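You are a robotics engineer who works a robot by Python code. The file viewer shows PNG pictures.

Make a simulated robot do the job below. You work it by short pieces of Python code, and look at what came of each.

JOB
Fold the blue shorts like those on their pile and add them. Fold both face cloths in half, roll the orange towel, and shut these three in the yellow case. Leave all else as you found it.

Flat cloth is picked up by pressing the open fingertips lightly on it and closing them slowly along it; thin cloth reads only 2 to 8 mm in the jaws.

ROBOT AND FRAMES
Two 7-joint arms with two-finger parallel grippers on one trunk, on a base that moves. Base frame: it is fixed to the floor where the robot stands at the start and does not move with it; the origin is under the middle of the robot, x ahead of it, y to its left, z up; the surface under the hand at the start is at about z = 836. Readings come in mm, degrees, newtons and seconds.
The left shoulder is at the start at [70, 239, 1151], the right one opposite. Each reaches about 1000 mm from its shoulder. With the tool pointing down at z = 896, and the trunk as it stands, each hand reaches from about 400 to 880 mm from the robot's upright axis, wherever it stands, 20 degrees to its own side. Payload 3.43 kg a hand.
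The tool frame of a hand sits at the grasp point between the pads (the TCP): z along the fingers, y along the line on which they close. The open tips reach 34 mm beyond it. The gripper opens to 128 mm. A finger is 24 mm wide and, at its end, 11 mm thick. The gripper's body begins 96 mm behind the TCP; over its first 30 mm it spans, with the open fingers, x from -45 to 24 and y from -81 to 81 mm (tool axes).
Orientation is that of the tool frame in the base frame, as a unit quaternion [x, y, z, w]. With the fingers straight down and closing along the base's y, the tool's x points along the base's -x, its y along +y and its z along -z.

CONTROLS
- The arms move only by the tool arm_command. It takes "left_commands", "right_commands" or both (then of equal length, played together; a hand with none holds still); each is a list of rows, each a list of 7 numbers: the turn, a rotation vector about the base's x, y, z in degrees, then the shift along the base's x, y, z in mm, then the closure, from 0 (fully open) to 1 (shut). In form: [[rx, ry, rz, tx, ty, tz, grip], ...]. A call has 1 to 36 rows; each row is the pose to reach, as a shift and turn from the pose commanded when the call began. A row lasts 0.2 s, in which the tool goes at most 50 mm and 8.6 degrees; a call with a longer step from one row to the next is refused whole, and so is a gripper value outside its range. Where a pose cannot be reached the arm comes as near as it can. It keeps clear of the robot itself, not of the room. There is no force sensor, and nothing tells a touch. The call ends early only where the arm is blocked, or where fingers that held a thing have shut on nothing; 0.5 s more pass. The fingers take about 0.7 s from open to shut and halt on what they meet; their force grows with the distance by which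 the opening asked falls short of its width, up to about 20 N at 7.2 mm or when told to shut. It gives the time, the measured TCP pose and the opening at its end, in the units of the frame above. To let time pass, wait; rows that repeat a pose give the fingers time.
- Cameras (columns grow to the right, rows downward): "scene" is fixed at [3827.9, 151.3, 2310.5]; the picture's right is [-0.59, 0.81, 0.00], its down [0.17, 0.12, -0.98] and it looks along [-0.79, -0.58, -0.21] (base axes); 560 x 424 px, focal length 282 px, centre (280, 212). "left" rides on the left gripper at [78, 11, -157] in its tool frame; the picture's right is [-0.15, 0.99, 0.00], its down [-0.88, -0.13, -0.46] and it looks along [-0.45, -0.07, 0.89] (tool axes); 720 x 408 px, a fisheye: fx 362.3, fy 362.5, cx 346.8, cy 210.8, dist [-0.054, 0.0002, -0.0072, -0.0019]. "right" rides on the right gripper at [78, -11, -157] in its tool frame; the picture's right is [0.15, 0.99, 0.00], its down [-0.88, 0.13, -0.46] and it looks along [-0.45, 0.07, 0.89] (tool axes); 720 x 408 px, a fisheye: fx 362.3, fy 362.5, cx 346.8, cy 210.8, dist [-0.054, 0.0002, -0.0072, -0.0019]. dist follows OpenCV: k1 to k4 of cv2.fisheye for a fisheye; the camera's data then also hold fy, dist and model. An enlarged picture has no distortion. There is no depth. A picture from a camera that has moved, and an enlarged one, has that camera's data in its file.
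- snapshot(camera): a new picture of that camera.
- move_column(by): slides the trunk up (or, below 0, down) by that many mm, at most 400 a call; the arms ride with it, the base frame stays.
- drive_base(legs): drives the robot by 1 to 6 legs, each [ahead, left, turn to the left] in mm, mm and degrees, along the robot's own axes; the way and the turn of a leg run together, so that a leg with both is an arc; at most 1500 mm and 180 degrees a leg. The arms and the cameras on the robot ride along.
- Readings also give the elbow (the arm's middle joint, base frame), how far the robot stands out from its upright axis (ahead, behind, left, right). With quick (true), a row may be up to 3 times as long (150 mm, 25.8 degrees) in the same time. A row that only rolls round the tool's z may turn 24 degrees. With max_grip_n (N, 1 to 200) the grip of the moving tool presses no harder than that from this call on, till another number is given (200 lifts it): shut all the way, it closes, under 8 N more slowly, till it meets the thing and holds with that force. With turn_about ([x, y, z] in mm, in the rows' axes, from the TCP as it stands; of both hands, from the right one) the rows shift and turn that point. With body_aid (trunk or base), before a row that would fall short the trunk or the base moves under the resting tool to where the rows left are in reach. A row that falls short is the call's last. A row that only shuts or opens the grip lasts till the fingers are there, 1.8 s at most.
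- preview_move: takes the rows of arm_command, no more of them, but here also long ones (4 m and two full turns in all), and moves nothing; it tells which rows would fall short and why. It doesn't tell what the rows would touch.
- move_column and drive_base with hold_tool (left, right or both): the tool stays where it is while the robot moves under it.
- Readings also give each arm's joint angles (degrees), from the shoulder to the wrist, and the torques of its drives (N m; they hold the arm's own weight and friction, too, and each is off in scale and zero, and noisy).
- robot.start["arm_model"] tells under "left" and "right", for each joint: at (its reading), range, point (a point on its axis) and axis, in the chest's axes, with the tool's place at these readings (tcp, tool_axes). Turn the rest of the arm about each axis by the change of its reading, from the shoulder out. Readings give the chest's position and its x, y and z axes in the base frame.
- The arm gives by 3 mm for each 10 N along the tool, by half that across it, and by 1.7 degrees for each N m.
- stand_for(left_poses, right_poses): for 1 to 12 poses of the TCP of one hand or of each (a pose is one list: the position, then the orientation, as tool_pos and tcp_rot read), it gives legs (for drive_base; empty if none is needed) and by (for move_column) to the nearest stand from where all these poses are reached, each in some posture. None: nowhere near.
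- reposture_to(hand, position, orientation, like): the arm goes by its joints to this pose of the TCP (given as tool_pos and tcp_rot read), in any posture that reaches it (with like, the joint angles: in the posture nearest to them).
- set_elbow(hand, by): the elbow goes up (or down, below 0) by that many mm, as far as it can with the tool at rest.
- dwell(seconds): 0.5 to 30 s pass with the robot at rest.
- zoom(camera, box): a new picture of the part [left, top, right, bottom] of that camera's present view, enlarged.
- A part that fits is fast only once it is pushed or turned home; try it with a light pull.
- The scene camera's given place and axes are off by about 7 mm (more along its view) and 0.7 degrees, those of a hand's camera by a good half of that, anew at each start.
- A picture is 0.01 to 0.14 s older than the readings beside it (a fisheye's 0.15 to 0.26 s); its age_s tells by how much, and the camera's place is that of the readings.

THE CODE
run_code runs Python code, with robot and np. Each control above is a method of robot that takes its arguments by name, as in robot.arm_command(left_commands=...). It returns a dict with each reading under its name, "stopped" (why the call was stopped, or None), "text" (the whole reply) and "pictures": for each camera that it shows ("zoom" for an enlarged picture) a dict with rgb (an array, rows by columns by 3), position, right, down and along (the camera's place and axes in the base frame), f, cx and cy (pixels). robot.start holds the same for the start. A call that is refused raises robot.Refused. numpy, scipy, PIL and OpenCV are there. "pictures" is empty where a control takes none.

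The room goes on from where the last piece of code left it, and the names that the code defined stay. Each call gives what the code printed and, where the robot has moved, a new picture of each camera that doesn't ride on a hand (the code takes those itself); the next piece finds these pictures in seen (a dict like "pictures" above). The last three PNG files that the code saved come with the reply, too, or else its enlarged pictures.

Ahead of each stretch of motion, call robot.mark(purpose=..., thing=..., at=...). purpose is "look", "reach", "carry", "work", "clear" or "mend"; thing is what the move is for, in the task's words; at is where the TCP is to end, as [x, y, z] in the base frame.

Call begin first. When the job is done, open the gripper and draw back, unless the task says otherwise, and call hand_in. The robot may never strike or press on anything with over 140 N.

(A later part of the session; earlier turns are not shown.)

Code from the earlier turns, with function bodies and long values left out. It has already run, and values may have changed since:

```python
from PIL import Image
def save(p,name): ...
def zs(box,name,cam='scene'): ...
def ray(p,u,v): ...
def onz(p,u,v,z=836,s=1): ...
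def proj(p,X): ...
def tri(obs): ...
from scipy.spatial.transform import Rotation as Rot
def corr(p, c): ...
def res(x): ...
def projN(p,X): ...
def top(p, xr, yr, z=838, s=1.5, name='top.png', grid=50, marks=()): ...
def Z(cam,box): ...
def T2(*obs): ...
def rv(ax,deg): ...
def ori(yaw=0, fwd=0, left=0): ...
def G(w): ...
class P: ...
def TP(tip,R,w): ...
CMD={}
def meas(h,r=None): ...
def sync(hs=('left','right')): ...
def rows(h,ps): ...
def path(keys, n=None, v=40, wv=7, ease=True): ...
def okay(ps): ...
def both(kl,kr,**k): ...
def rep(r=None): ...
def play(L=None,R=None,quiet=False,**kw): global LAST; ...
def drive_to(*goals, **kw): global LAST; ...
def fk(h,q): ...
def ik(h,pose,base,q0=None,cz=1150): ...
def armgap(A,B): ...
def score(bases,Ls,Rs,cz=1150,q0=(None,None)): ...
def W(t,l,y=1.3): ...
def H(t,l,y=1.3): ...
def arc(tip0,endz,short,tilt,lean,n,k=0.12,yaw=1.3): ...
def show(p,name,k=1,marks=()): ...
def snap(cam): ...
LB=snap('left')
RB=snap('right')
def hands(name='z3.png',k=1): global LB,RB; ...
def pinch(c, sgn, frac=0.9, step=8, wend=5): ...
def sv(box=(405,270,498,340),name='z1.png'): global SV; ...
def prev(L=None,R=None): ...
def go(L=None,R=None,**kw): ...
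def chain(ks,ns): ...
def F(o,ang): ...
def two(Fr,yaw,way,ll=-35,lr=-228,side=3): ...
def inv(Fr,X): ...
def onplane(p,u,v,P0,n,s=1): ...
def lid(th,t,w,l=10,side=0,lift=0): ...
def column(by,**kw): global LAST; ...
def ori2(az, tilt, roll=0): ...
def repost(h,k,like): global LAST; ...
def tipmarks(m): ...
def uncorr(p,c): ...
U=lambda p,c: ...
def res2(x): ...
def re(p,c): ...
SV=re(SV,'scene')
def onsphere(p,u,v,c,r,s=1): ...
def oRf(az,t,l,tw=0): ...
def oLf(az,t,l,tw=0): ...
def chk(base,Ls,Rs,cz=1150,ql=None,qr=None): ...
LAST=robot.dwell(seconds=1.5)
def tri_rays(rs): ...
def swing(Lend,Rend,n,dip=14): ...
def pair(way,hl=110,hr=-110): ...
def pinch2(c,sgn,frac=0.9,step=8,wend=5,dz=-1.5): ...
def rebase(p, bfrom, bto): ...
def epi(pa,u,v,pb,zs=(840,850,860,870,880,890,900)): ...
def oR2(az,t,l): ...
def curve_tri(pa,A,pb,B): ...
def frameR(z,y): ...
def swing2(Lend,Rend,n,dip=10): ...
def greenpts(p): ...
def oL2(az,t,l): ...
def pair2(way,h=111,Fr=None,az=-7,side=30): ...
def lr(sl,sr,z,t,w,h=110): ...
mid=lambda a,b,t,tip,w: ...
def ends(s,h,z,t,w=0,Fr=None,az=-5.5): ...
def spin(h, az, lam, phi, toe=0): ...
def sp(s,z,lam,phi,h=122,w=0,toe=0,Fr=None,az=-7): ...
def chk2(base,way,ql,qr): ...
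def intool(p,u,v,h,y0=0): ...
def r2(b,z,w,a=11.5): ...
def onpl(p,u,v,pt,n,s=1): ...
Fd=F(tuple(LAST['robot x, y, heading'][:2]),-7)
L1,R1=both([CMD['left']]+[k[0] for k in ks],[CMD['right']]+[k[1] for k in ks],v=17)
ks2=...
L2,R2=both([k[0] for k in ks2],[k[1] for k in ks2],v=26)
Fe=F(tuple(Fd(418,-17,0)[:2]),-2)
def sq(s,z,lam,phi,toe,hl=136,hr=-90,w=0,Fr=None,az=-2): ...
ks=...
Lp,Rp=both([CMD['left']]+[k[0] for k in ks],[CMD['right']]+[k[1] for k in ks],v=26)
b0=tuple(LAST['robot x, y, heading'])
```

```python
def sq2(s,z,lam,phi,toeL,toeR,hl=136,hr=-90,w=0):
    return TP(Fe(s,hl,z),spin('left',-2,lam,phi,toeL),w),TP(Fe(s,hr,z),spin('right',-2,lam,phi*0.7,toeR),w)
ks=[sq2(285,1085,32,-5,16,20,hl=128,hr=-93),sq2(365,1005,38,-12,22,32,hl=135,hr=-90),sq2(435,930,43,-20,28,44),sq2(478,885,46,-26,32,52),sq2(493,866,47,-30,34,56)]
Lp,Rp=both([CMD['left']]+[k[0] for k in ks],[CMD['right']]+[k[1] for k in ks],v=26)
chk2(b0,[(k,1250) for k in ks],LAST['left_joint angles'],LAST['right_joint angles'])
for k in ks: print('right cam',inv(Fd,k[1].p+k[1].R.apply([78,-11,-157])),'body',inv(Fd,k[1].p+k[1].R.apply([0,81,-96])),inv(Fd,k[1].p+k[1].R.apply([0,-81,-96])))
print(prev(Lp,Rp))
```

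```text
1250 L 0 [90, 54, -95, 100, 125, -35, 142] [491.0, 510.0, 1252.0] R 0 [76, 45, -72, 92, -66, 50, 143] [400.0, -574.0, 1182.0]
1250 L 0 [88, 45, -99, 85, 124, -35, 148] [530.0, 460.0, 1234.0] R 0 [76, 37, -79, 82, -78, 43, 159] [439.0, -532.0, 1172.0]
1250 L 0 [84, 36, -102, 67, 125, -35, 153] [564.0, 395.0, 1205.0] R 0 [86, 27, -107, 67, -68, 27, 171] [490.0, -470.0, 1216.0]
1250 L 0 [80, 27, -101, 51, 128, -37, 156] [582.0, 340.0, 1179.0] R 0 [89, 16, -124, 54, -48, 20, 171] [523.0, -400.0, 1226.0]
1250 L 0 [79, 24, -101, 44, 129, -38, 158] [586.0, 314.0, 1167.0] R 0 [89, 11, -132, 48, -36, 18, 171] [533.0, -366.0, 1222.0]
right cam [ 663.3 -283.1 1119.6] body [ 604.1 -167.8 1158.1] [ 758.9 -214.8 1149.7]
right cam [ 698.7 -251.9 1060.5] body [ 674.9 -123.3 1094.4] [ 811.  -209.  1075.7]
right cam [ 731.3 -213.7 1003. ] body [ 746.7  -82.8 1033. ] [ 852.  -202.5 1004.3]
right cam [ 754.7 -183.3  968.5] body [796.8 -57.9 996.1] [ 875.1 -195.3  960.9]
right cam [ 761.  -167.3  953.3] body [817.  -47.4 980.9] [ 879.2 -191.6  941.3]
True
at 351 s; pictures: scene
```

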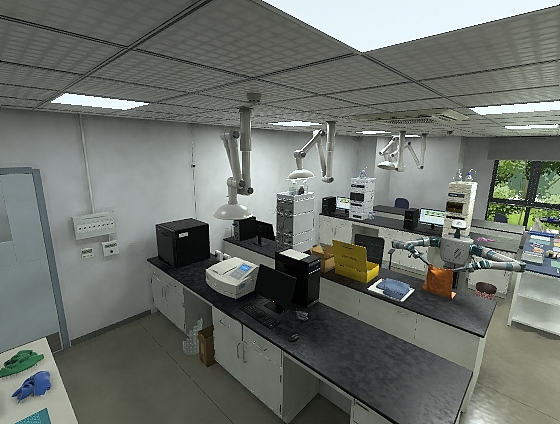

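```python
def sq2(s,z,lam,phi,toeL,toeR,hl=136,hr=-90,w=0,phiR=0):
    return TP(Fe(s,hl,z),spin('left',-2,lam,phi,toeL),w),TP(Fe(s,hr,z),spin('right',-2,lam,phiR,toeR),w)
ks=[sq2(285,1085,32,-5,16,18,hl=128,hr=-93),sq2(365,1005,38,-12,22,29,hl=135,hr=-90),sq2(435,930,43,-20,28,41,phiR=2),sq2(478,885,46,-26,32,49,phiR=4),sq2(493,866,47,-30,34,52,phiR=5)]
Lp,Rp=both([CMD['left']]+[k[0] for k in ks],[CMD['right']]+[k[1] for k in ks],v=26)
chk2(b0,[(k,1250) for k in ks[-2:]],LAST['left_joint angles'],LAST['right_joint angles'])
k=ks[-1]; print('right cam',inv(Fd,k[1].p+k[1].R.apply([78,-11,-157])))
robot.mark(purpose='work',thing='orange towel',at=[970,45,890])
go(Lp,Rp)
hands(); sv((405,268,480,325))
```

```text
1250 L 0 [80, 27, -102, 51, 128, -37, 155] [582.0, 339.0, 1180.0] R 0 [74, 19, -85, 51, -86, 38, 154] [502.0, -416.0, 1142.0]
1250 L 0 [79, 24, -102, 44, 129, -38, 158] [586.0, 314.0, 1168.0] R 0 [73, 16, -86, 44, -86, 38, 153] [510.0, -389.0, 1135.0]
right cam [ 792.8 -203.8  953.3]
t 354.7 stopped None base [73.4, -10.2, -6.9]
  left tip [984.6  41.1 864.3] err [ 1.   0.2 -1.7] 0.3 w 2.6 q [78, 24, -98, 43, 126, -40, 159] elb [580.0, 313.0, 1164.0]
  right tip [ 976.8 -184.4  864.4] err [ 1.   0.7 -1.6] 0.0 w 4.5 q [74, 15, -85, 44, -87, 38, 153] elb [505.0, -388.0, 1135.0]
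at 355 s; pictures: scene, z3.png, z1.png
```

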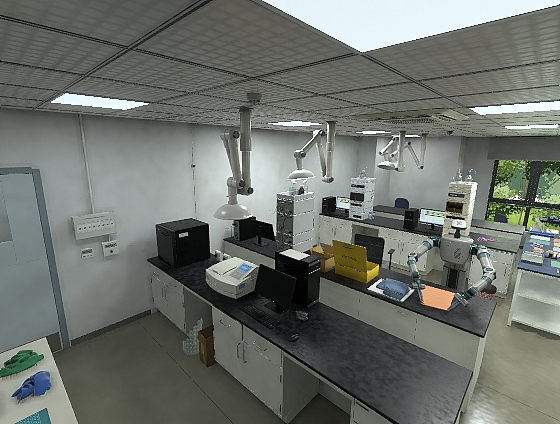

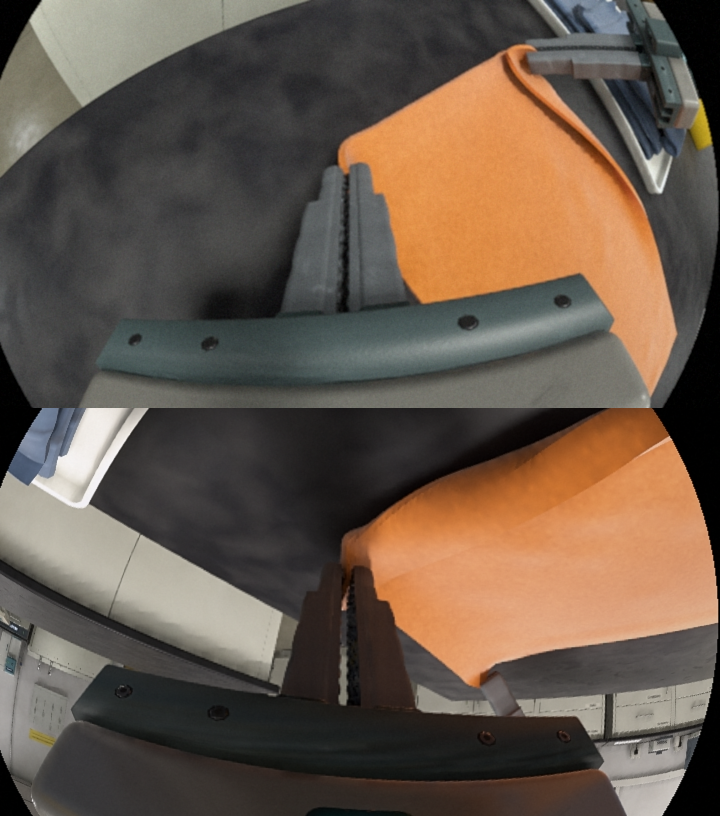

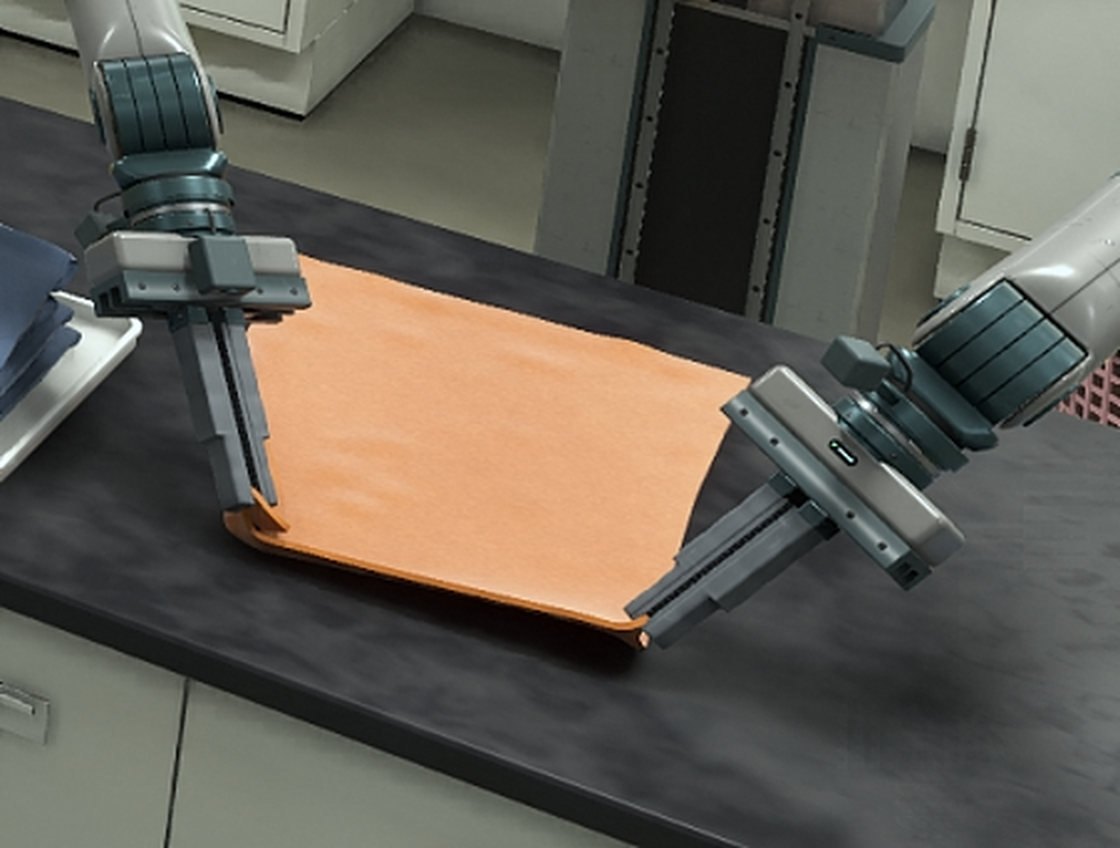

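```python
robot.mark(purpose='clear',thing='orange towel',at=[930,70,940])
def rel(ds,dl,dz,w):
    a=TP(Fe(493+ds,136+dl*0.6,866+dz),spin('left',-2,47,-30,34),w); b=TP(Fe(493+ds,-90-dl,866+dz),spin('right',-2,47,5,52),w); return a,b
ks=[rel(0,0,1,14),rel(0,4,3,24),rel(-4,16,6,28),rel(-10,30,12,30),rel(-22,42,25,32),rel(-42,48,48,34)]
for k in ks: print(inv(Fd,k[1].p+k[1].R.apply([78,-11,-157])))
go([k[0] for k in ks],[k[1] for k in ks])
hands(); sv((405,268,480,325))
```

```text
[ 792.8 -203.8  954.3]
[ 793.1 -207.8  956.3]
[ 790.2 -220.1  959.3]
[ 785.4 -234.6  965.3]
[ 774.5 -247.6  978.3]
[ 755.1 -255.3 1001.3]
t 357.0 stopped None base [73.4, -10.2, -6.9]
  left tip [942.2  71.  913.1] err [-0.5 -0.2 -0.8] 0.4 w 32.6 q [87, 35, -108, 65, 123, -33, 171] elb [562.0, 390.0, 1220.0]
  right tip [ 932.2 -231.5  913.6] err [ 0.   0.2 -0.4] 0.2 w 34.9 q [78, 28, -88, 65, -92, 39, 166] elb [473.0, -477.0, 1166.0]
at 357 s; pictures: scene, z3.png, z1.png
```

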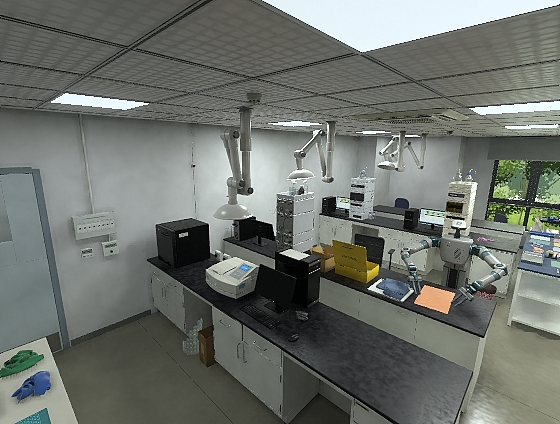

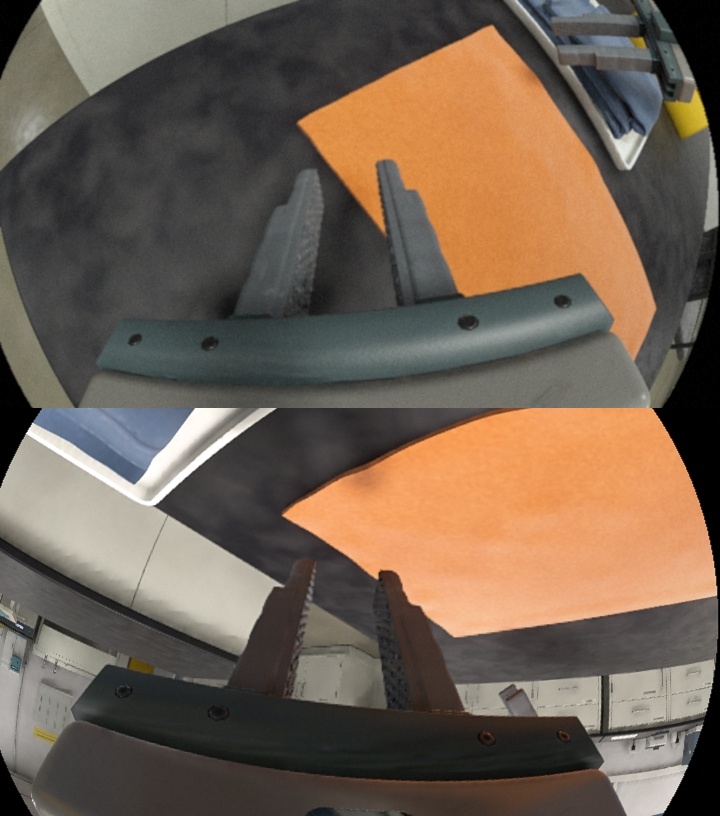

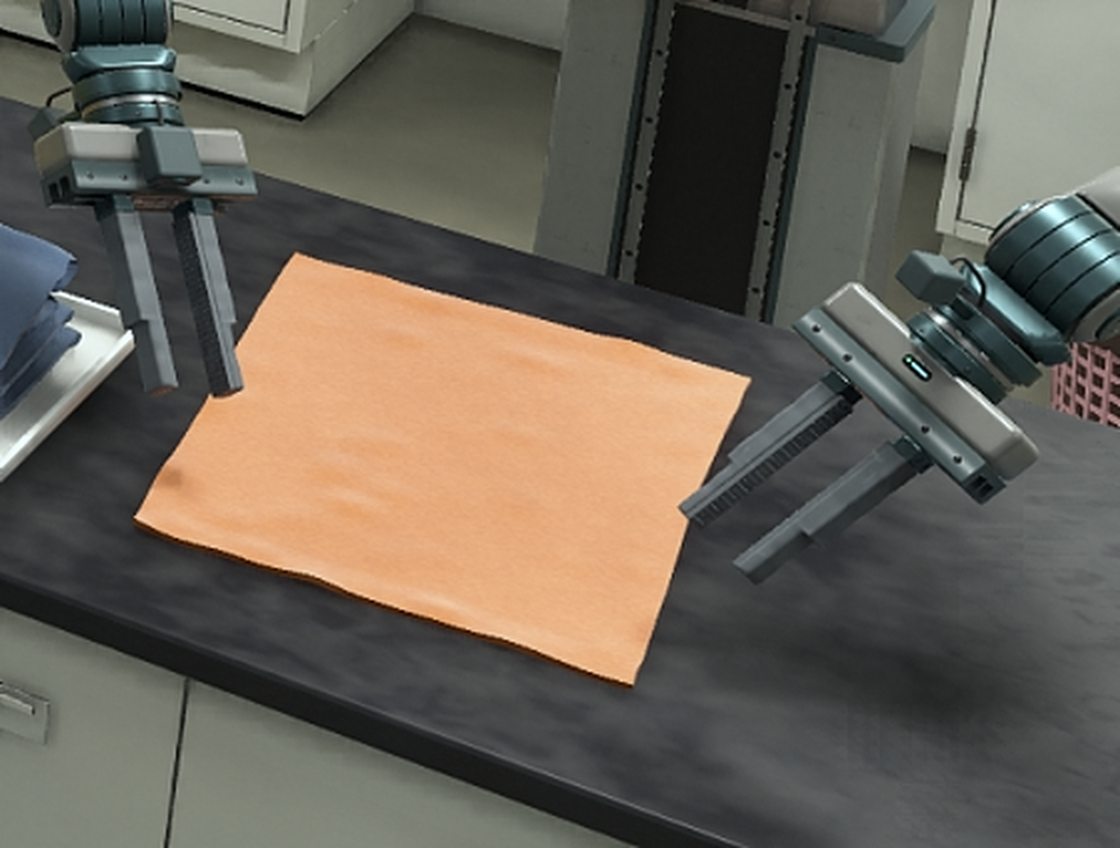

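```python
for nm,u,v in [('nR',297,253),('nL',751,379),('fL',633,684),('fR',135,517)]:
    X=onz(SV,u/2,v/2,840); print(nm,X,inv(Fd,X))
for nm,p,u,v in [('fL',LB,298,122),('fR',LB,493,25),('nR',LB,656,305),('fR',RB,282,106),('fL',RB,455,229)]:
    X=onz(p,u,v,840); print(nm,X,inv(Fd,X))
print(LAST["left joints allow a turn about the tool's z of"],LAST["right joints allow a turn about the tool's z of"])
```

```text
nR [ 502.5 -232.1  840. ] [ 453.  -168.1  840. ]
nL [513.5  63.6 840. ] [427.8 126.8 840. ]
fL [1007.6   41.9  840. ] [920.9 165.5 840. ]
fR [ 986.4 -249.7  840. ] [ 935.4 -126.5  840. ]
fL [1014.8   40.2  840. ] [928.3 164.7 840. ]
fR [ 998.6 -262.7  840. ] [ 949.1 -138.   840. ]
nR [ 502.9 -242.9  840. ] [ 454.7 -178.7  840. ]
fR [1005.  -246.9  840. ] [ 953.5 -121.5  840. ]
fL [1017.    48.6  840. ] [929.4 173.3 840. ]
[350.0, -20.0] [10.0, -330.0]
at 357 s; pictures: none, as the robot has not moved
```

```python
from scipy.interpolate import PchipInterpolator as PC
AZ=-2.4; Ft=F(tuple(Fd(440.5,-21,0)[:2]),AZ)
def hp(h,s,l,z,lam,phi,toe,w): return TP(Ft(s,l,z),spin(h,AZ,lam,phi,toe),w)
def ppath(fl,KL,fr,KR,v=30,wv=8.0,ease=True,nmin=1):
    KL=np.array(KL,float); KR=np.array(KR,float); n=len(KL)
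    def cost(a,b): return max(np.linalg.norm(a.p-b.p)/v,np.linalg.norm(a.tip()-b.tip())/v,np.degrees((a.R.inv()*b.R).magnitude())/wv,abs(a.w-b.w)/30)
    # key times by chord cost
    T=[0]
    for i in range(n-1):
        c=0; pl,pr=fl(*KL[i]),fr(*KR[i])
        for t in np.linspace(0,1,9)[1:]:
            a,b=fl(*(KL[i]*(1-t)+KL[i+1]*t)),fr(*(KR[i]*(1-t)+KR[i+1]*t)); c+=max(cost(pl,a),cost(pr,b)); pl,pr=a,b
        T.append(T[-1]+max(c,1e-3))
    IL,IR=PC(T,KL),PC(T,KR); ts=np.linspace(0,T[-1],300); C=[0]; pl,pr=fl(*KL[0]),fr(*KR[0])
    for t in ts[1:]:
        a,b=fl(*IL(t)),fr(*IR(t)); C.append(C[-1]+max(cost(pl,a),cost(pr,b))+1e-9); pl,pr=a,b
    N=max(nmin,int(np.ceil(C[-1]+(1 if ease else 0))))
    wts=np.ones(N)
    if ease and N>2: wts[0]=wts[-1]=0.5
    u=np.cumsum(wts)/wts.sum()*C[-1]; tt=np.interp(u,C,ts)
    return [fl(*IL(t)) for t in tt],[fr(*IR(t)) for t in tt]
fL=lambda *k: hp('left',*k); fR=lambda *k: hp('right',*k)
def plank(h,s,l,z,alpha,toe,w):
    # (s,l,z): middle of the fingers' lower edge at the tips; camera up
    sg=1 if h=='left' else -1
    R0=Rot.from_matrix(np.array([[0,0,1],[0,-1,0],[1,0,0]],float).T)
    R=Rot.from_euler('z',AZ,degrees=True)*Rot.from_euler('y',alpha,degrees=True)*Rot.from_euler('z',-sg*toe,degrees=True)*R0
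    return TP(Ft(s,l,z)+R.apply([12,0,0]),R,w)
print(plank('left',0,0,0,12,0,60).R.as_matrix().round(2))
b0=tuple(LAST['robot x, y, heading'])
def S2(s,h,z,lam,phi,toe=0,w=0): return hp('left',s,h,z,lam,phi,toe,w),hp('right',s,-h,z,lam,phi,toe,w)
for cz in (1250,):
    way=[S2(400,170,950,50,30,30),S2(300,170,960,58,90,20),S2(200,160,950,65,150,10),S2(100,150,930,72,210,5),S2(13,130,880,80,270),S2(13,111,840,80,270),S2(30,110,880,50,255),S2(60,110,925,20,220),S2(80,110,935,8,180),S2(100,110,935,8,120),S2(120,110,935,8,60),S2(130,110,935,8,0),S2(130,110,930,10,-50),S2(100,110,862,27,-60)]
    chk2(b0,[(k,cz) for k in way],LAST['left_joint angles'],LAST['right_joint angles'])
    print()
    for toe in (10,20):
        way=[(plank('left',s,65,z,12,toe,60),plank('right',s,-65,z,12,toe,60)) for s,z in [(100,870),(290,850),(400,885),(590,865)]]
        chk2(b0,[(k,cz) for k in way],[60,50,-60,120,90,60,100],[60,50,-60,120,-90,-60,-50])
```

```text
[[ 0.21 -0.04  0.98]
 [-0.01 -1.   -0.04]
 [ 0.98 -0.   -0.21]]
1250 L 0 [87, 37, -101, 70, 114, -42, 116] [561.0, 408.0, 1229.0] R 0 [76, 29, -75, 53, -75, 61, 101] [475.0, -481.0, 1167.0]
1250 L 0 [90, 43, -100, 88, 105, -51, 63] [539.0, 448.0, 1247.0] R 0 [77, 38, -76, 76, -81, 68, 48] [437.0, -536.0, 1177.0]
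1250 L 0 [91, 46, -101, 104, 98, -56, 9] [527.0, 465.0, 1253.0] R 0 [76, 44, -78, 94, -85, 73, -7] [407.0, -568.0, 1179.0]
1250 L 0 [93, 46, -105, 120, 88, -60, -37] [528.0, 464.0, 1261.0] R 0 [76, 48, -81, 113, -91, 76, -56] [383.0, -588.0, 1180.0]
1250 L 0 [94, 37, -115, 130, 76, -61, -80] [561.0, 408.0, 1262.0] R 0 [76, 46, -91, 127, -102, 77, -103] [394.0, -577.0, 1172.0]
1250 L 0 [89, 33, -116, 127, 71, -60, -78] [572.0, 384.0, 1231.0] R 0 [72, 43, -93, 124, -107, 75, -102] [404.0, -560.0, 1146.0]
1250 L 0 [82, 54, -111, 127, 79, -32, -89] [488.0, 509.0, 1203.0] R 0 [62, 57, -81, 119, -84, 52, -118] [308.0, -624.0, 1132.0]
1250 L 0 [49, 60, -76, 115, 133, -31, -119] [403.0, 550.0, 1100.0] R 0 [45, 57, -66, 104, -44, 51, -125] [268.0, -622.0, 1081.0]
1250 L 0 [43, 58, -72, 107, 156, -37, -104] [399.0, 539.0, 1072.0] R 0 [45, 54, -68, 94, -27, 55, -101] [281.0, -609.0, 1066.0]
1250 L 0 [50, 57, -79, 103, 163, -37, -48] [419.0, 532.0, 1087.0] R 0 [56, 54, -83, 91, -16, 54, -49] [313.0, -609.0, 1098.0]
1250 L 0 [51, 55, -79, 99, 163, -39, 12] [429.0, 523.0, 1086.0] R 0 [67, 51, -99, 87, -5, 55, 3] [346.0, -602.0, 1132.0]
1250 L 0 [52, 54, -79, 98, 163, -40, 73] [434.0, 519.0, 1085.0] R 0 [76, 49, -114, 85, 8, 56, 54] [375.0, -592.0, 1167.0]
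1250 L 0 [54, 55, -83, 98, 163, -39, 123] [440.0, 519.0, 1095.0] R 0 [85, 45, -128, 85, 18, 56, 96] [397.0, -580.0, 1202.0]
1250 L 0 [70, 54, -106, 105, 152, -25, 144] [469.0, 515.0, 1148.0] R 0 [92, 43, -140, 94, 15, 40, 105] [412.0, -571.0, 1238.0]

1250 L 0 [25, 28, -81, 127, 133, 85, 79] [366.0, 369.0, 897.0] R 0 [36, 39, -92, 130, -43, -77, -91] [296.0, -523.0, 964.0]
1250 L 0 [38, 26, -74, 103, 146, 64, 87] [445.0, 348.0, 942.0] R 0 [48, 32, -86, 102, -31, -57, -84] [378.0, -486.0, 996.0]
1250 L 0 [47, 23, -71, 88, 155, 54, 86] [497.0, 318.0, 983.0] R 0 [56, 26, -84, 86, -24, -46, -84] [433.0, -453.0, 1033.0]
1250 L 1 [65, -5, -87, 10, 123, 16, 143] [550.0, 105.0, 1072.0] R 18 [67, -6, -105, 10, -71, -12, -7] [511.0, -231.0, 1078.0]
1250 L 0 [29, 35, -85, 129, 136, 74, 86] [385.0, 416.0, 932.0] R 0 [41, 45, -96, 129, -44, -64, -83] [294.0, -561.0, 1003.0]
1250 L 0 [42, 32, -79, 103, 147, 53, 94] [458.0, 388.0, 974.0] R 0 [52, 36, -91, 101, -36, -44, -75] [377.0, -515.0, 1024.0]
1250 L 0 [52, 29, -78, 88, 155, 42, 94] [507.0, 356.0, 1014.0] R 0 [60, 29, -89, 84, -30, -32, -73] [432.0, -478.0, 1057.0]
1250 L 6 [64, 3, -84, 20, 90, 11, 171] [560.0, 159.0, 1068.0] R 26 [63, -4, -47, 10, -18, 14, -120] [512.0, -254.0, 1078.0]
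at 357 s; pictures: none, as the robot has not moved
```

```python
pl=inv(Ft,CMD['left'].tip()); pr=inv(Ft,CMD['right'].tip()); print(pl,pr)
KL=[(*pl,47,-30,34,34),(390,160,950,52,35,28,38),(280,155,965,60,110,18,42),(150,148,945,70,195,8,46),(13,134,885,80,270,0,46)]
KR=[(*pr,47,5,52,34),(390,-135,965,52,60,40,38),(280,-145,970,60,125,24,42),(150,-145,945,70,200,10,46),(13,-134,885,80,270,0,46)]
Lp,Rp=ppath(fL,KL,fR,KR,v=35,wv=8.3)
print(len(Lp))
def lowest(p):
    pts=[[78+22,0,-157],[78+22,0,-135],[0,81,-96],[0,-81,-96],[-45,0,-96],[24,81,-96],[24,-81,-96],[-24,81,-96],[-24,-81,-96]]
    X=p.p+p.R.apply(pts); return X[X[:,2].argmin()]
print([int(lowest(p)[2]) for p in Rp]); print([int(lowest(p)[2]) for p in Lp])
print(prev(Lp[:36],Rp[:36]))
```

```text
[427.7 173.7 914. ] [ 429.8 -129.1  914. ]
41
[975, 986, 997, 1001, 1005, 1009, 1012, 1015, 1016, 1018, 1020, 1023, 1027, 1030, 1031, 1033, 1036, 1039, 1042, 1045, 1049, 1052, 1054, 1057, 1060, 1059, 1057, 1056, 1054, 1052, 1047, 1042, 1037, 1032, 1027, 1022, 1017, 1012, 1006, 1001, 998]
[973, 986, 994, 1000, 1006, 1012, 1013, 1012, 1011, 1011, 1012, 1014, 1017, 1020, 1024, 1028, 1031, 1033, 1035, 1037, 1040, 1043, 1046, 1049, 1052, 1055, 1058, 1061, 1059, 1054, 1049, 1044, 1039, 1034, 1028, 1023, 1018, 1012, 1007, 1001, 998]
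PREVIEW left hand would fall short: row 23, 24, 25, 26, 27, 28, 29, 30, 31, 32, 33, 34, 35, 36 (row 23: joint 6, 7 at its end (1 is at the shoulder); short by 7.0 mm and 173.0 degrees; another posture of the arm reaches the last pose; with body_aid the robot looks for a place from which the rows are in reach)
right hand would fall short: row 24, 25, 26, 27, 28, 29, 30, 31, 32, 33, 34, 35, 36 (row 24: joint 5, 6, 7 at its end (1 is at the shoulder); short by 6.0 mm and 147.0 degrees; another posture of the arm reaches the last pose; with body_aid the robot looks for a place from which the rows are in reach)
False
at 357 s; pictures: scene
```

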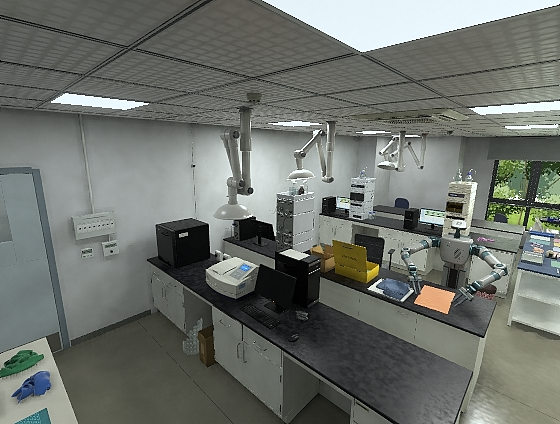

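```python
robot.mark(purpose='reach',thing='orange towel',at=[527,52,918])
go(Lp[:20],Rp[:20])
LBm=snap('left'); RBm=snap('right')
go(Lp[20:],Rp[20:])
hands(); sv((410,255,490,316))
```

```text
t 361.8 stopped None base [73.4, -10.2, -6.9]
  left tip [784.1  58.  964.1] err [ 0.4 -0.3 -0.8] 0.4 w 41.6 q [90, 44, -98, 93, 101, -55, 40] elb [533.0, 447.0, 1247.0]
  right tip [ 771.6 -240.7  969.4] err [ 0.6  0.1 -0.3] 0.1 w 40.6 q [82, 39, -83, 86, -83, 65, 20] elb [428.0, -546.0, 1203.0]
t 366.7 stopped None base [73.4, -10.2, -6.9]
  left tip [526.7  48.4 885. ] err [ 0.3 -0.5  0. ] 0.5 w 44.5 q [90, 39, -108, 131, 77, -67, -82] elb [548.0, 421.0, 1239.0]
  right tip [ 515.2 -219.4  884.3] err [-0.2 -0.2 -0.7] 0.2 w 46.7 q [79, 46, -93, 127, -101, 76, -103] elb [390.0, -580.0, 1184.0]
at 367 s; pictures: scene, z3.png, z1.png
```

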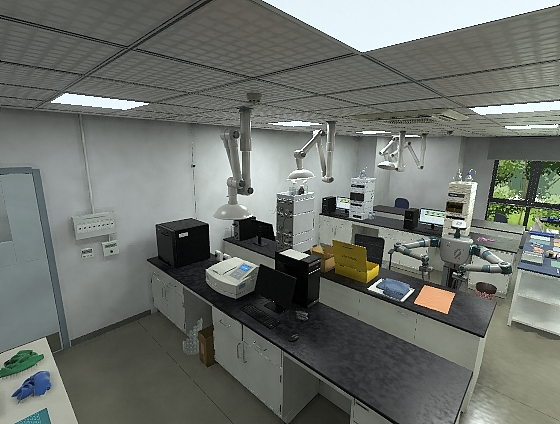

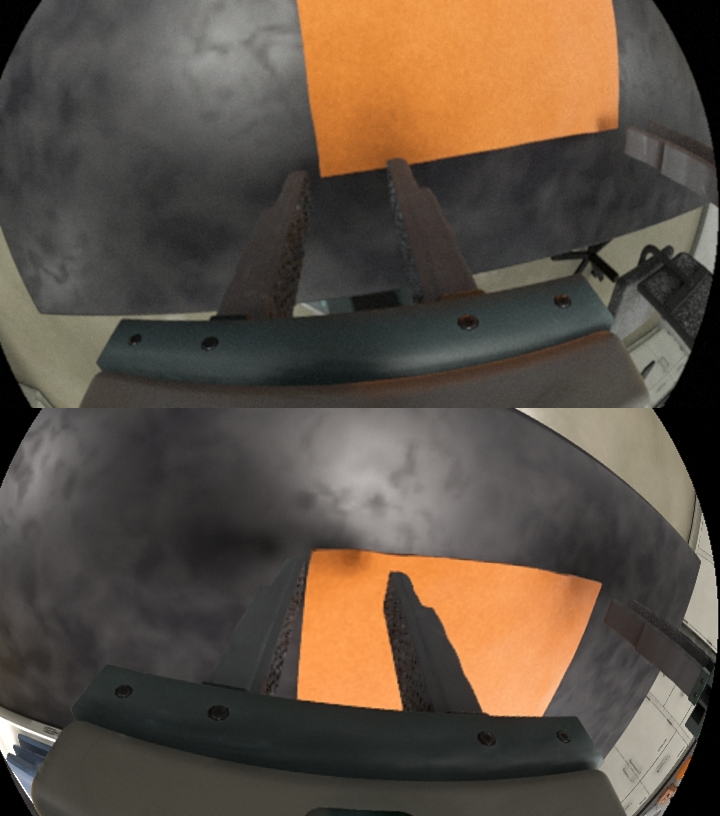

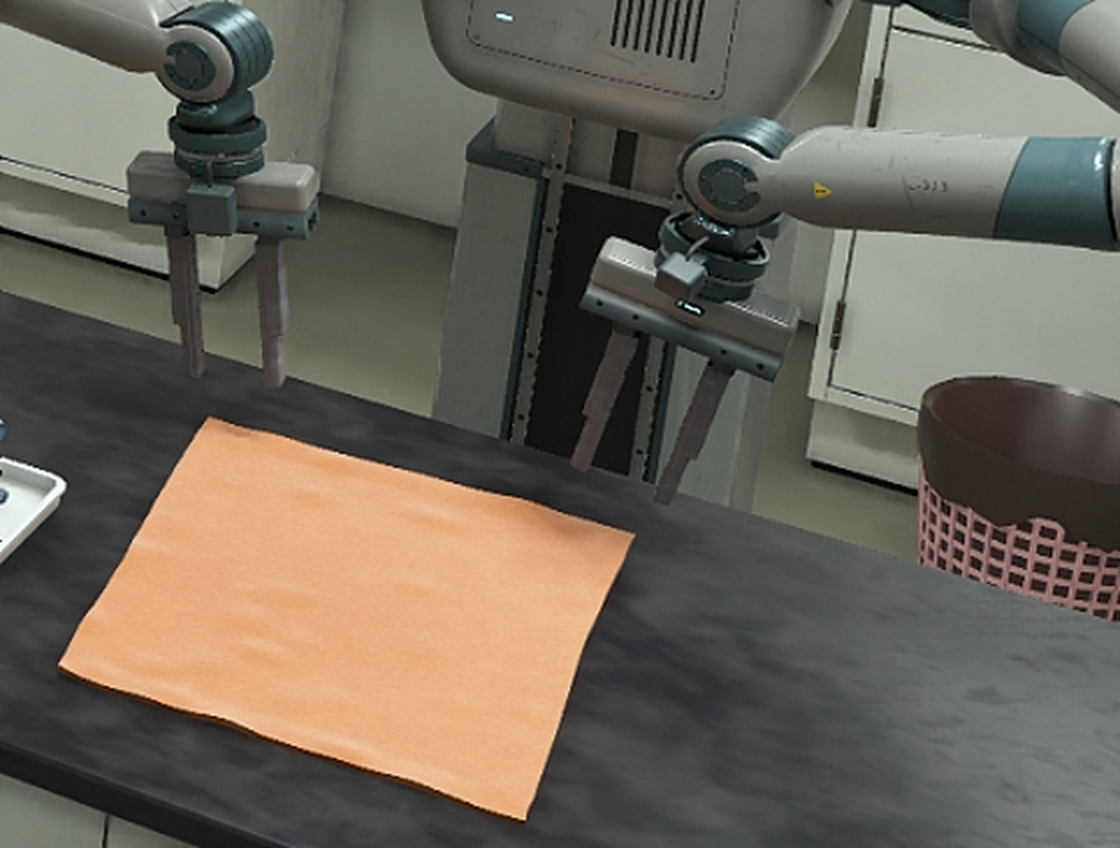

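```python
ZL=Z('left',(270,90,410,230)); ZR=Z('right',(270,100,410,240))
Image.fromarray(np.hstack([ZL['rgb'],ZR['rgb']])).save('z2.png')
print(inv(Ft,onz(LB,320,177,840)),inv(Ft,onz(LB,298,0,840)),inv(Ft,onz(LB,618,127,840)),inv(Ft,onz(LB,470,150,840)))
print(inv(Ft,onz(RB,312,141,840)),inv(Ft,onz(RB,297,290,840)),inv(Ft,onz(RB,601,175,840)),inv(Ft,onz(RB,470,152,840)))
```

```text
[  3.9 148.7 840. ] [127.3 143.1 840. ] [   5.9 -155.7  840. ] [  3.8  33.3 840. ]
[   6.4 -150.3  840. ] [ 134.  -150.5  840. ] [  1.7 145.8 840. ] [  2.2 -30.8 840. ]
at 367 s; pictures: z2.png
```

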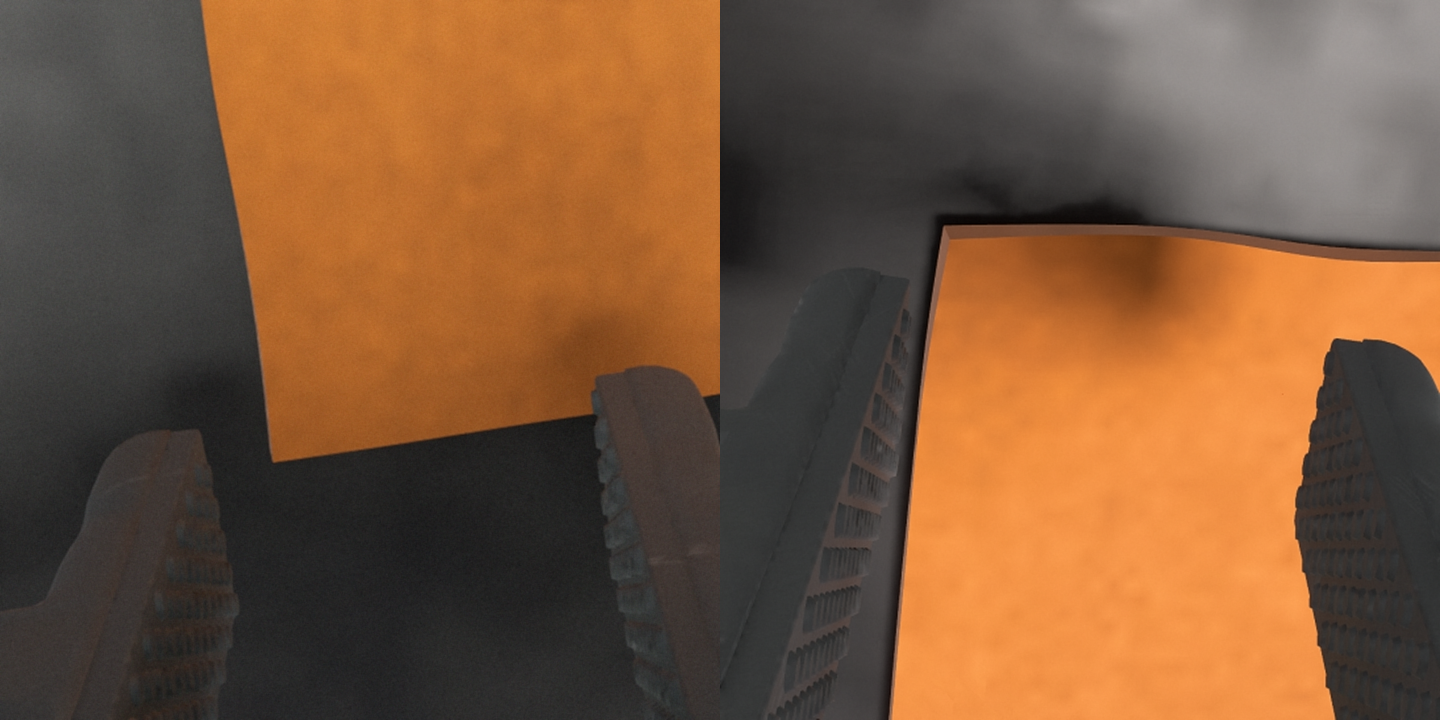

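```python
KL=[(13,134,885,80,270,0,46),(15.5,129,850,85,270,0,50),(16,127.5,837,86,270,0,50)]
KR=[(13,-134,885,80,270,0,46),(17.5,-131,850,85,270,0,50),(18,-129.3,837,86,270,0,50)]
Lp,Rp=ppath(fL,KL,fR,KR,v=16)
Lp.append(Lp[-1]); Rp.append(Rp[-1])
for w in (43,36,29,22,15,9,0,0):
    d=0.92*(50-max(w,4))/2; dz=(50-max(w,4))/46*1.0
    Lp.append(fL(16,127.5-d,837+dz,86,270,0,w)); Rp.append(fR(18,-129.3+d,837+dz,86,270,0,w))
go(Lp,Rp)
ZL=Z('left',(270,90,430,250)); ZR=Z('right',(270,90,430,250))
Image.fromarray(np.hstack([ZL['rgb'],ZR['rgb']])).save('z2.png'); sv((416,268,466,306))
```

```text
t 369.7 stopped None base [73.4, -10.2, -6.9]
  left tip [528.4  20.7 839.2] err [ 0.  -0.4  1.2] 0.5 w 5.1 q [86, 30, -110, 124, 73, -70, -78] elb [574.0, 358.0, 1212.0]
  right tip [ 521.7 -193.8  839.1] err [ 0.3 -0.3  1.1] 0.1 w 5.1 q [76, 38, -97, 123, -107, 79, -98] elb [429.0, -534.0, 1160.0]
at 370 s; pictures: scene, z2.png, z1.png
```

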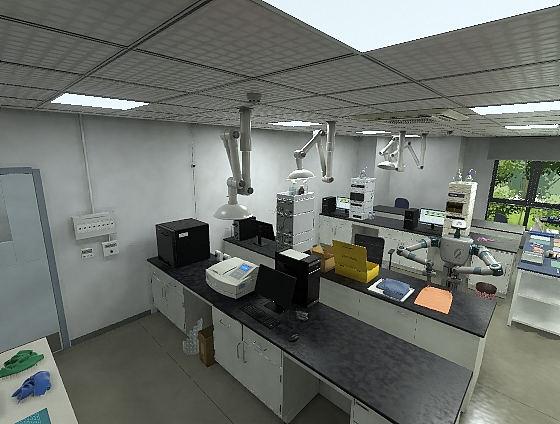

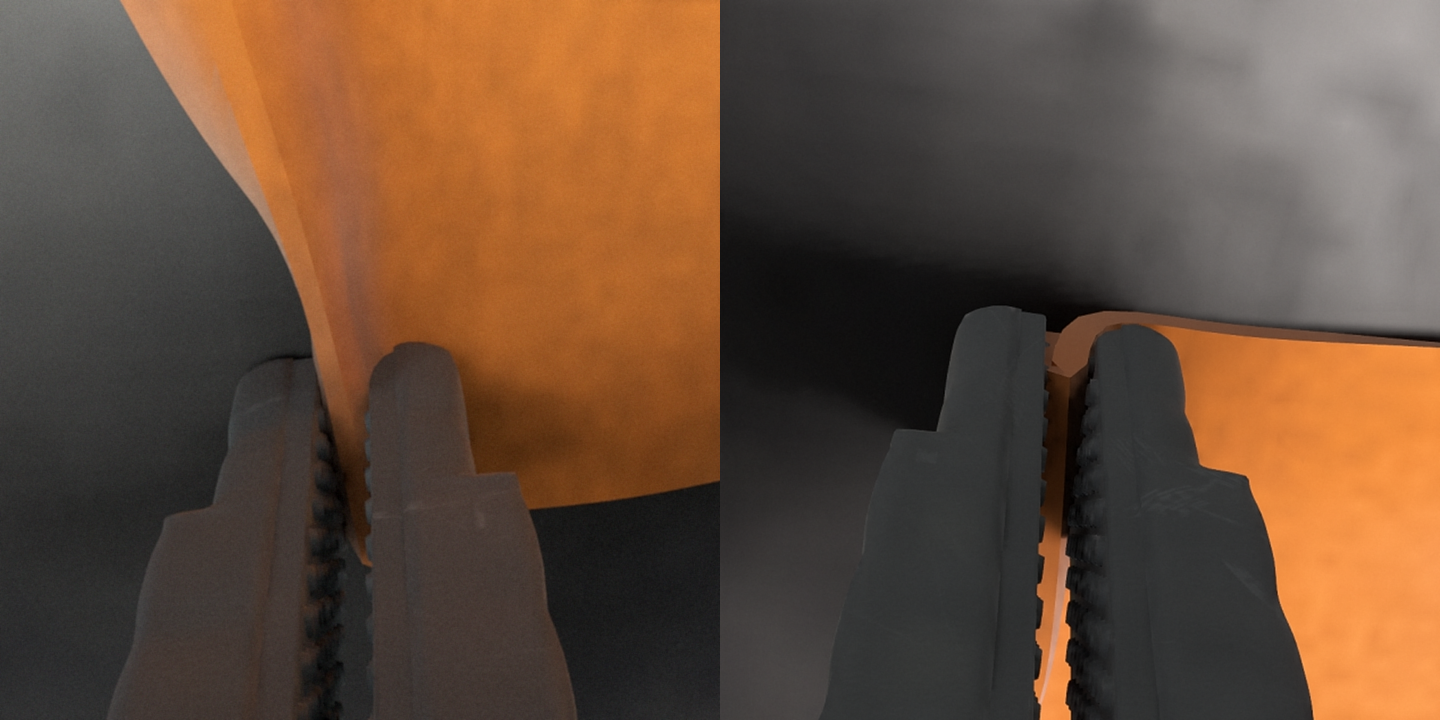

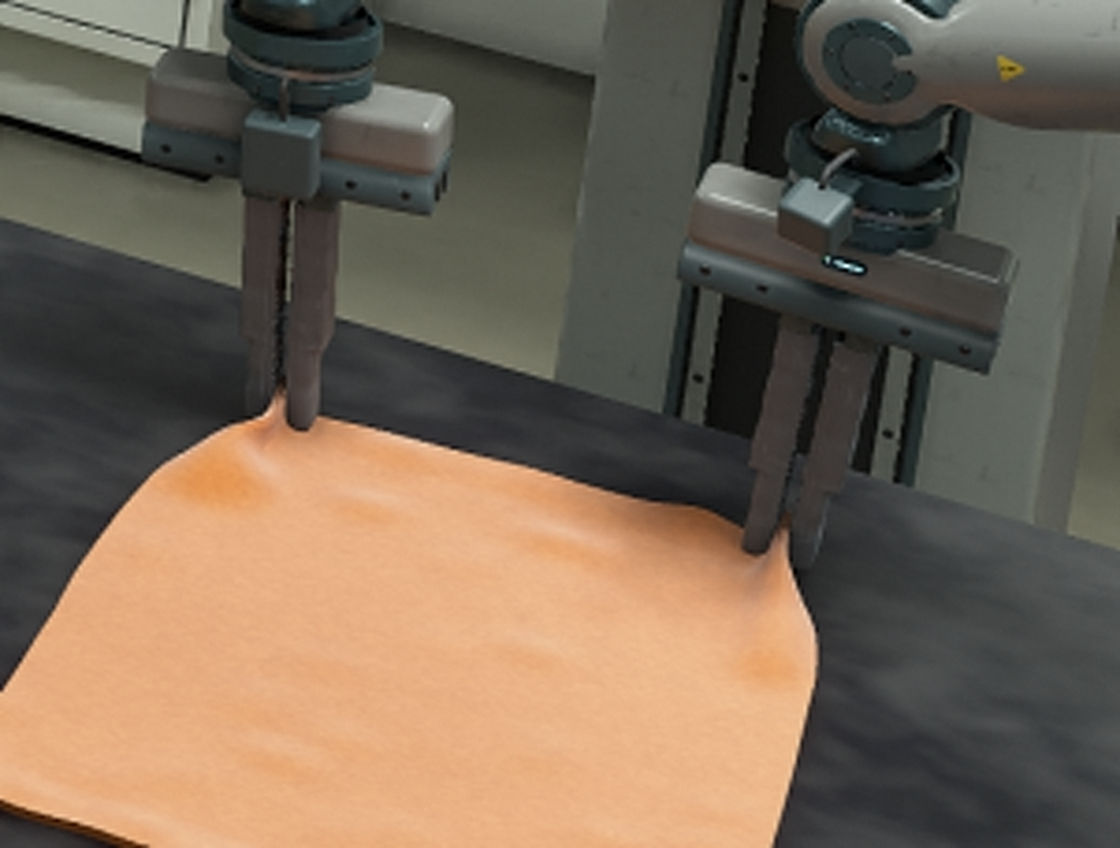

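```python
robot.mark(purpose='work',thing='orange towel',at=[570,53,938])
def sym(K,dl=-1,ds=1):
    KL=[(s-ds*max(0,1-i/2),h+dl,z,lam,phi,toe,w) for i,(s,h,z,lam,phi,toe,w) in enumerate(K)]
    KR=[(s+ds*max(0,1-i/2),-h+dl,z,lam,phi,toe,w) for i,(s,h,z,lam,phi,toe,w) in enumerate(K)]
    return KL,KR
K=[(17,107.2,838,86,270,0,0),(19,107,865,65,268,0,0),(26,107,895,40,254,0,0),(40,107,920,20,222,0,0),(58,107,932,10,180,0,0)]
KL,KR=sym(K)
Lp,Rp=ppath(fL,KL,fR,KR,v=20,wv=8)
print(len(Lp),[int(lowest(p)[2]) for p in Lp],[int(lowest(p)[2]) for p in Rp])
go(Lp,Rp)
hands(); sv((410,258,474,306))
```

```text
18 [960, 956, 950, 941, 932, 922, 913, 906, 900, 897, 896, 896, 894, 883, 874, 867, 863, 862] [960, 956, 950, 941, 932, 922, 913, 906, 900, 897, 896, 896, 899, 903, 909, 912, 910, 910]
t 373.9 stopped None base [73.4, -10.2, -6.9]
  left tip [570.   18.  931.4] err [-0.3 -0.8 -0.7] 0.3 w 5.1 q [39, 58, -68, 111, 148, -35, -96] elb [379.0, 544.0, 1064.0]
  right tip [ 561.6 -194.6  931.3] err [ 0.2  0.3 -0.7] 0.3 w 4.8 q [52, 57, -79, 99, -22, 50, -105] elb [276.0, -624.0, 1094.0]
at 374 s; pictures: scene, z3.png, z1.png
```

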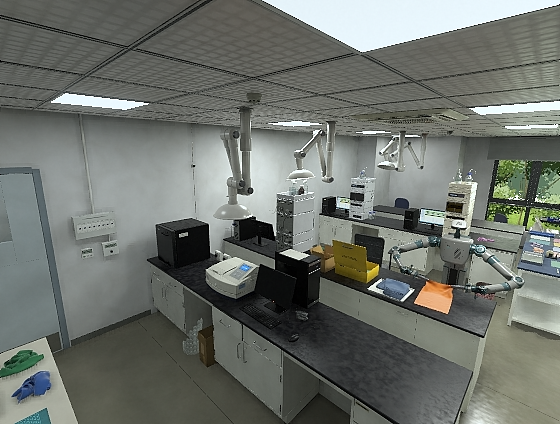

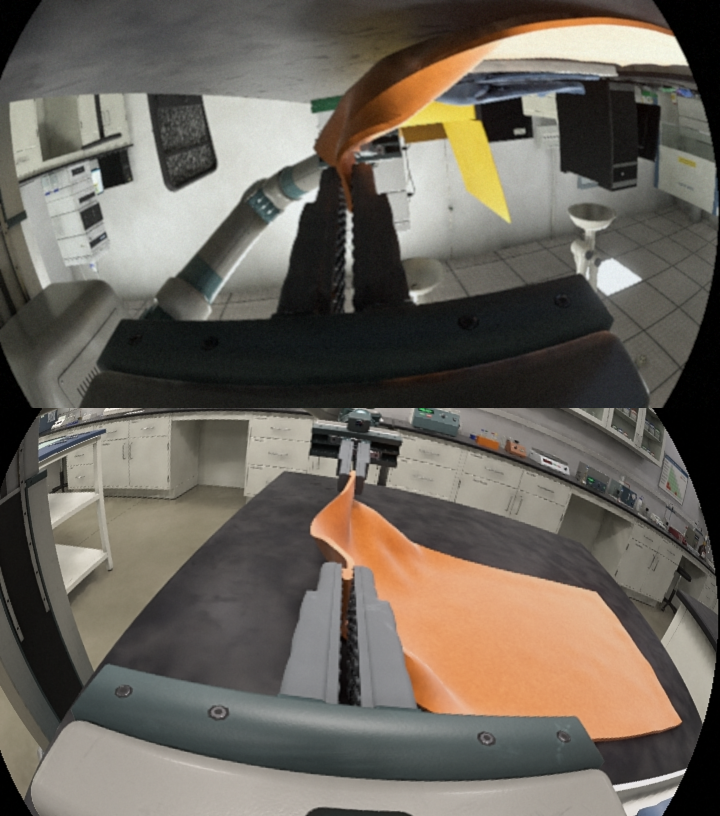

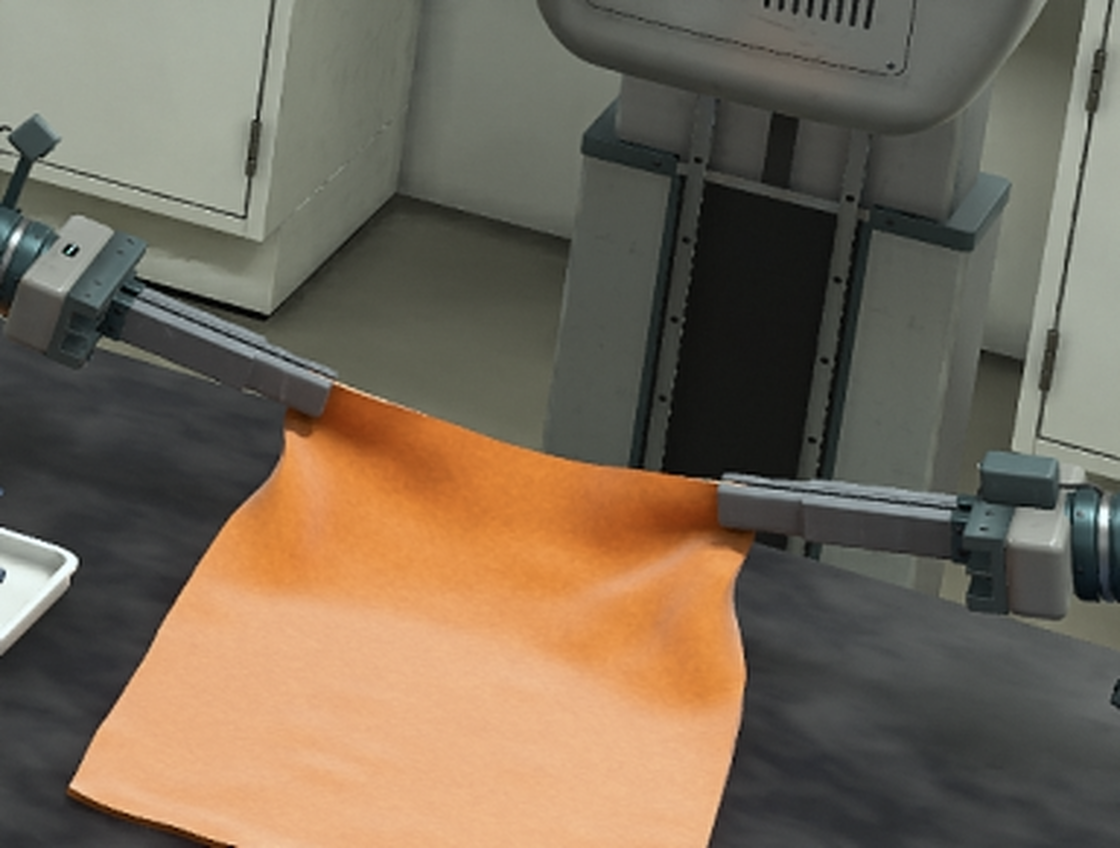

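```python
K=[(58,107,932,10,180,0,0),(61,111.5,936,6,165,0,0),(72,112,938,5,120,0,0),(88,112,938,5,60,0,0)]
KL,KR=sym(K,ds=0)
Lp,Rp=ppath(fL,KL,fR,KR,v=20,wv=8.3)
print(len(Lp))
go(Lp,Rp)
hands(); sv((410,258,474,306))
```

```text
16
t 377.6 stopped None base [73.4, -10.2, -6.9]
  left tip [600.4  22.  938.1] err [-0.3 -0.5 -0.1] 0.4 w 5.1 q [30, 53, -52, 104, 144, -44, 27] elb [364.0, 521.0, 1016.0]
  right tip [ 591.6 -200.7  937.5] err [ 0.4  0.6 -0.4] 0.2 w 4.8 q [71, 53, -108, 91, 5, 54, -7] elb [334.0, -613.0, 1151.0]
at 378 s; pictures: scene, z3.png, z1.png
```

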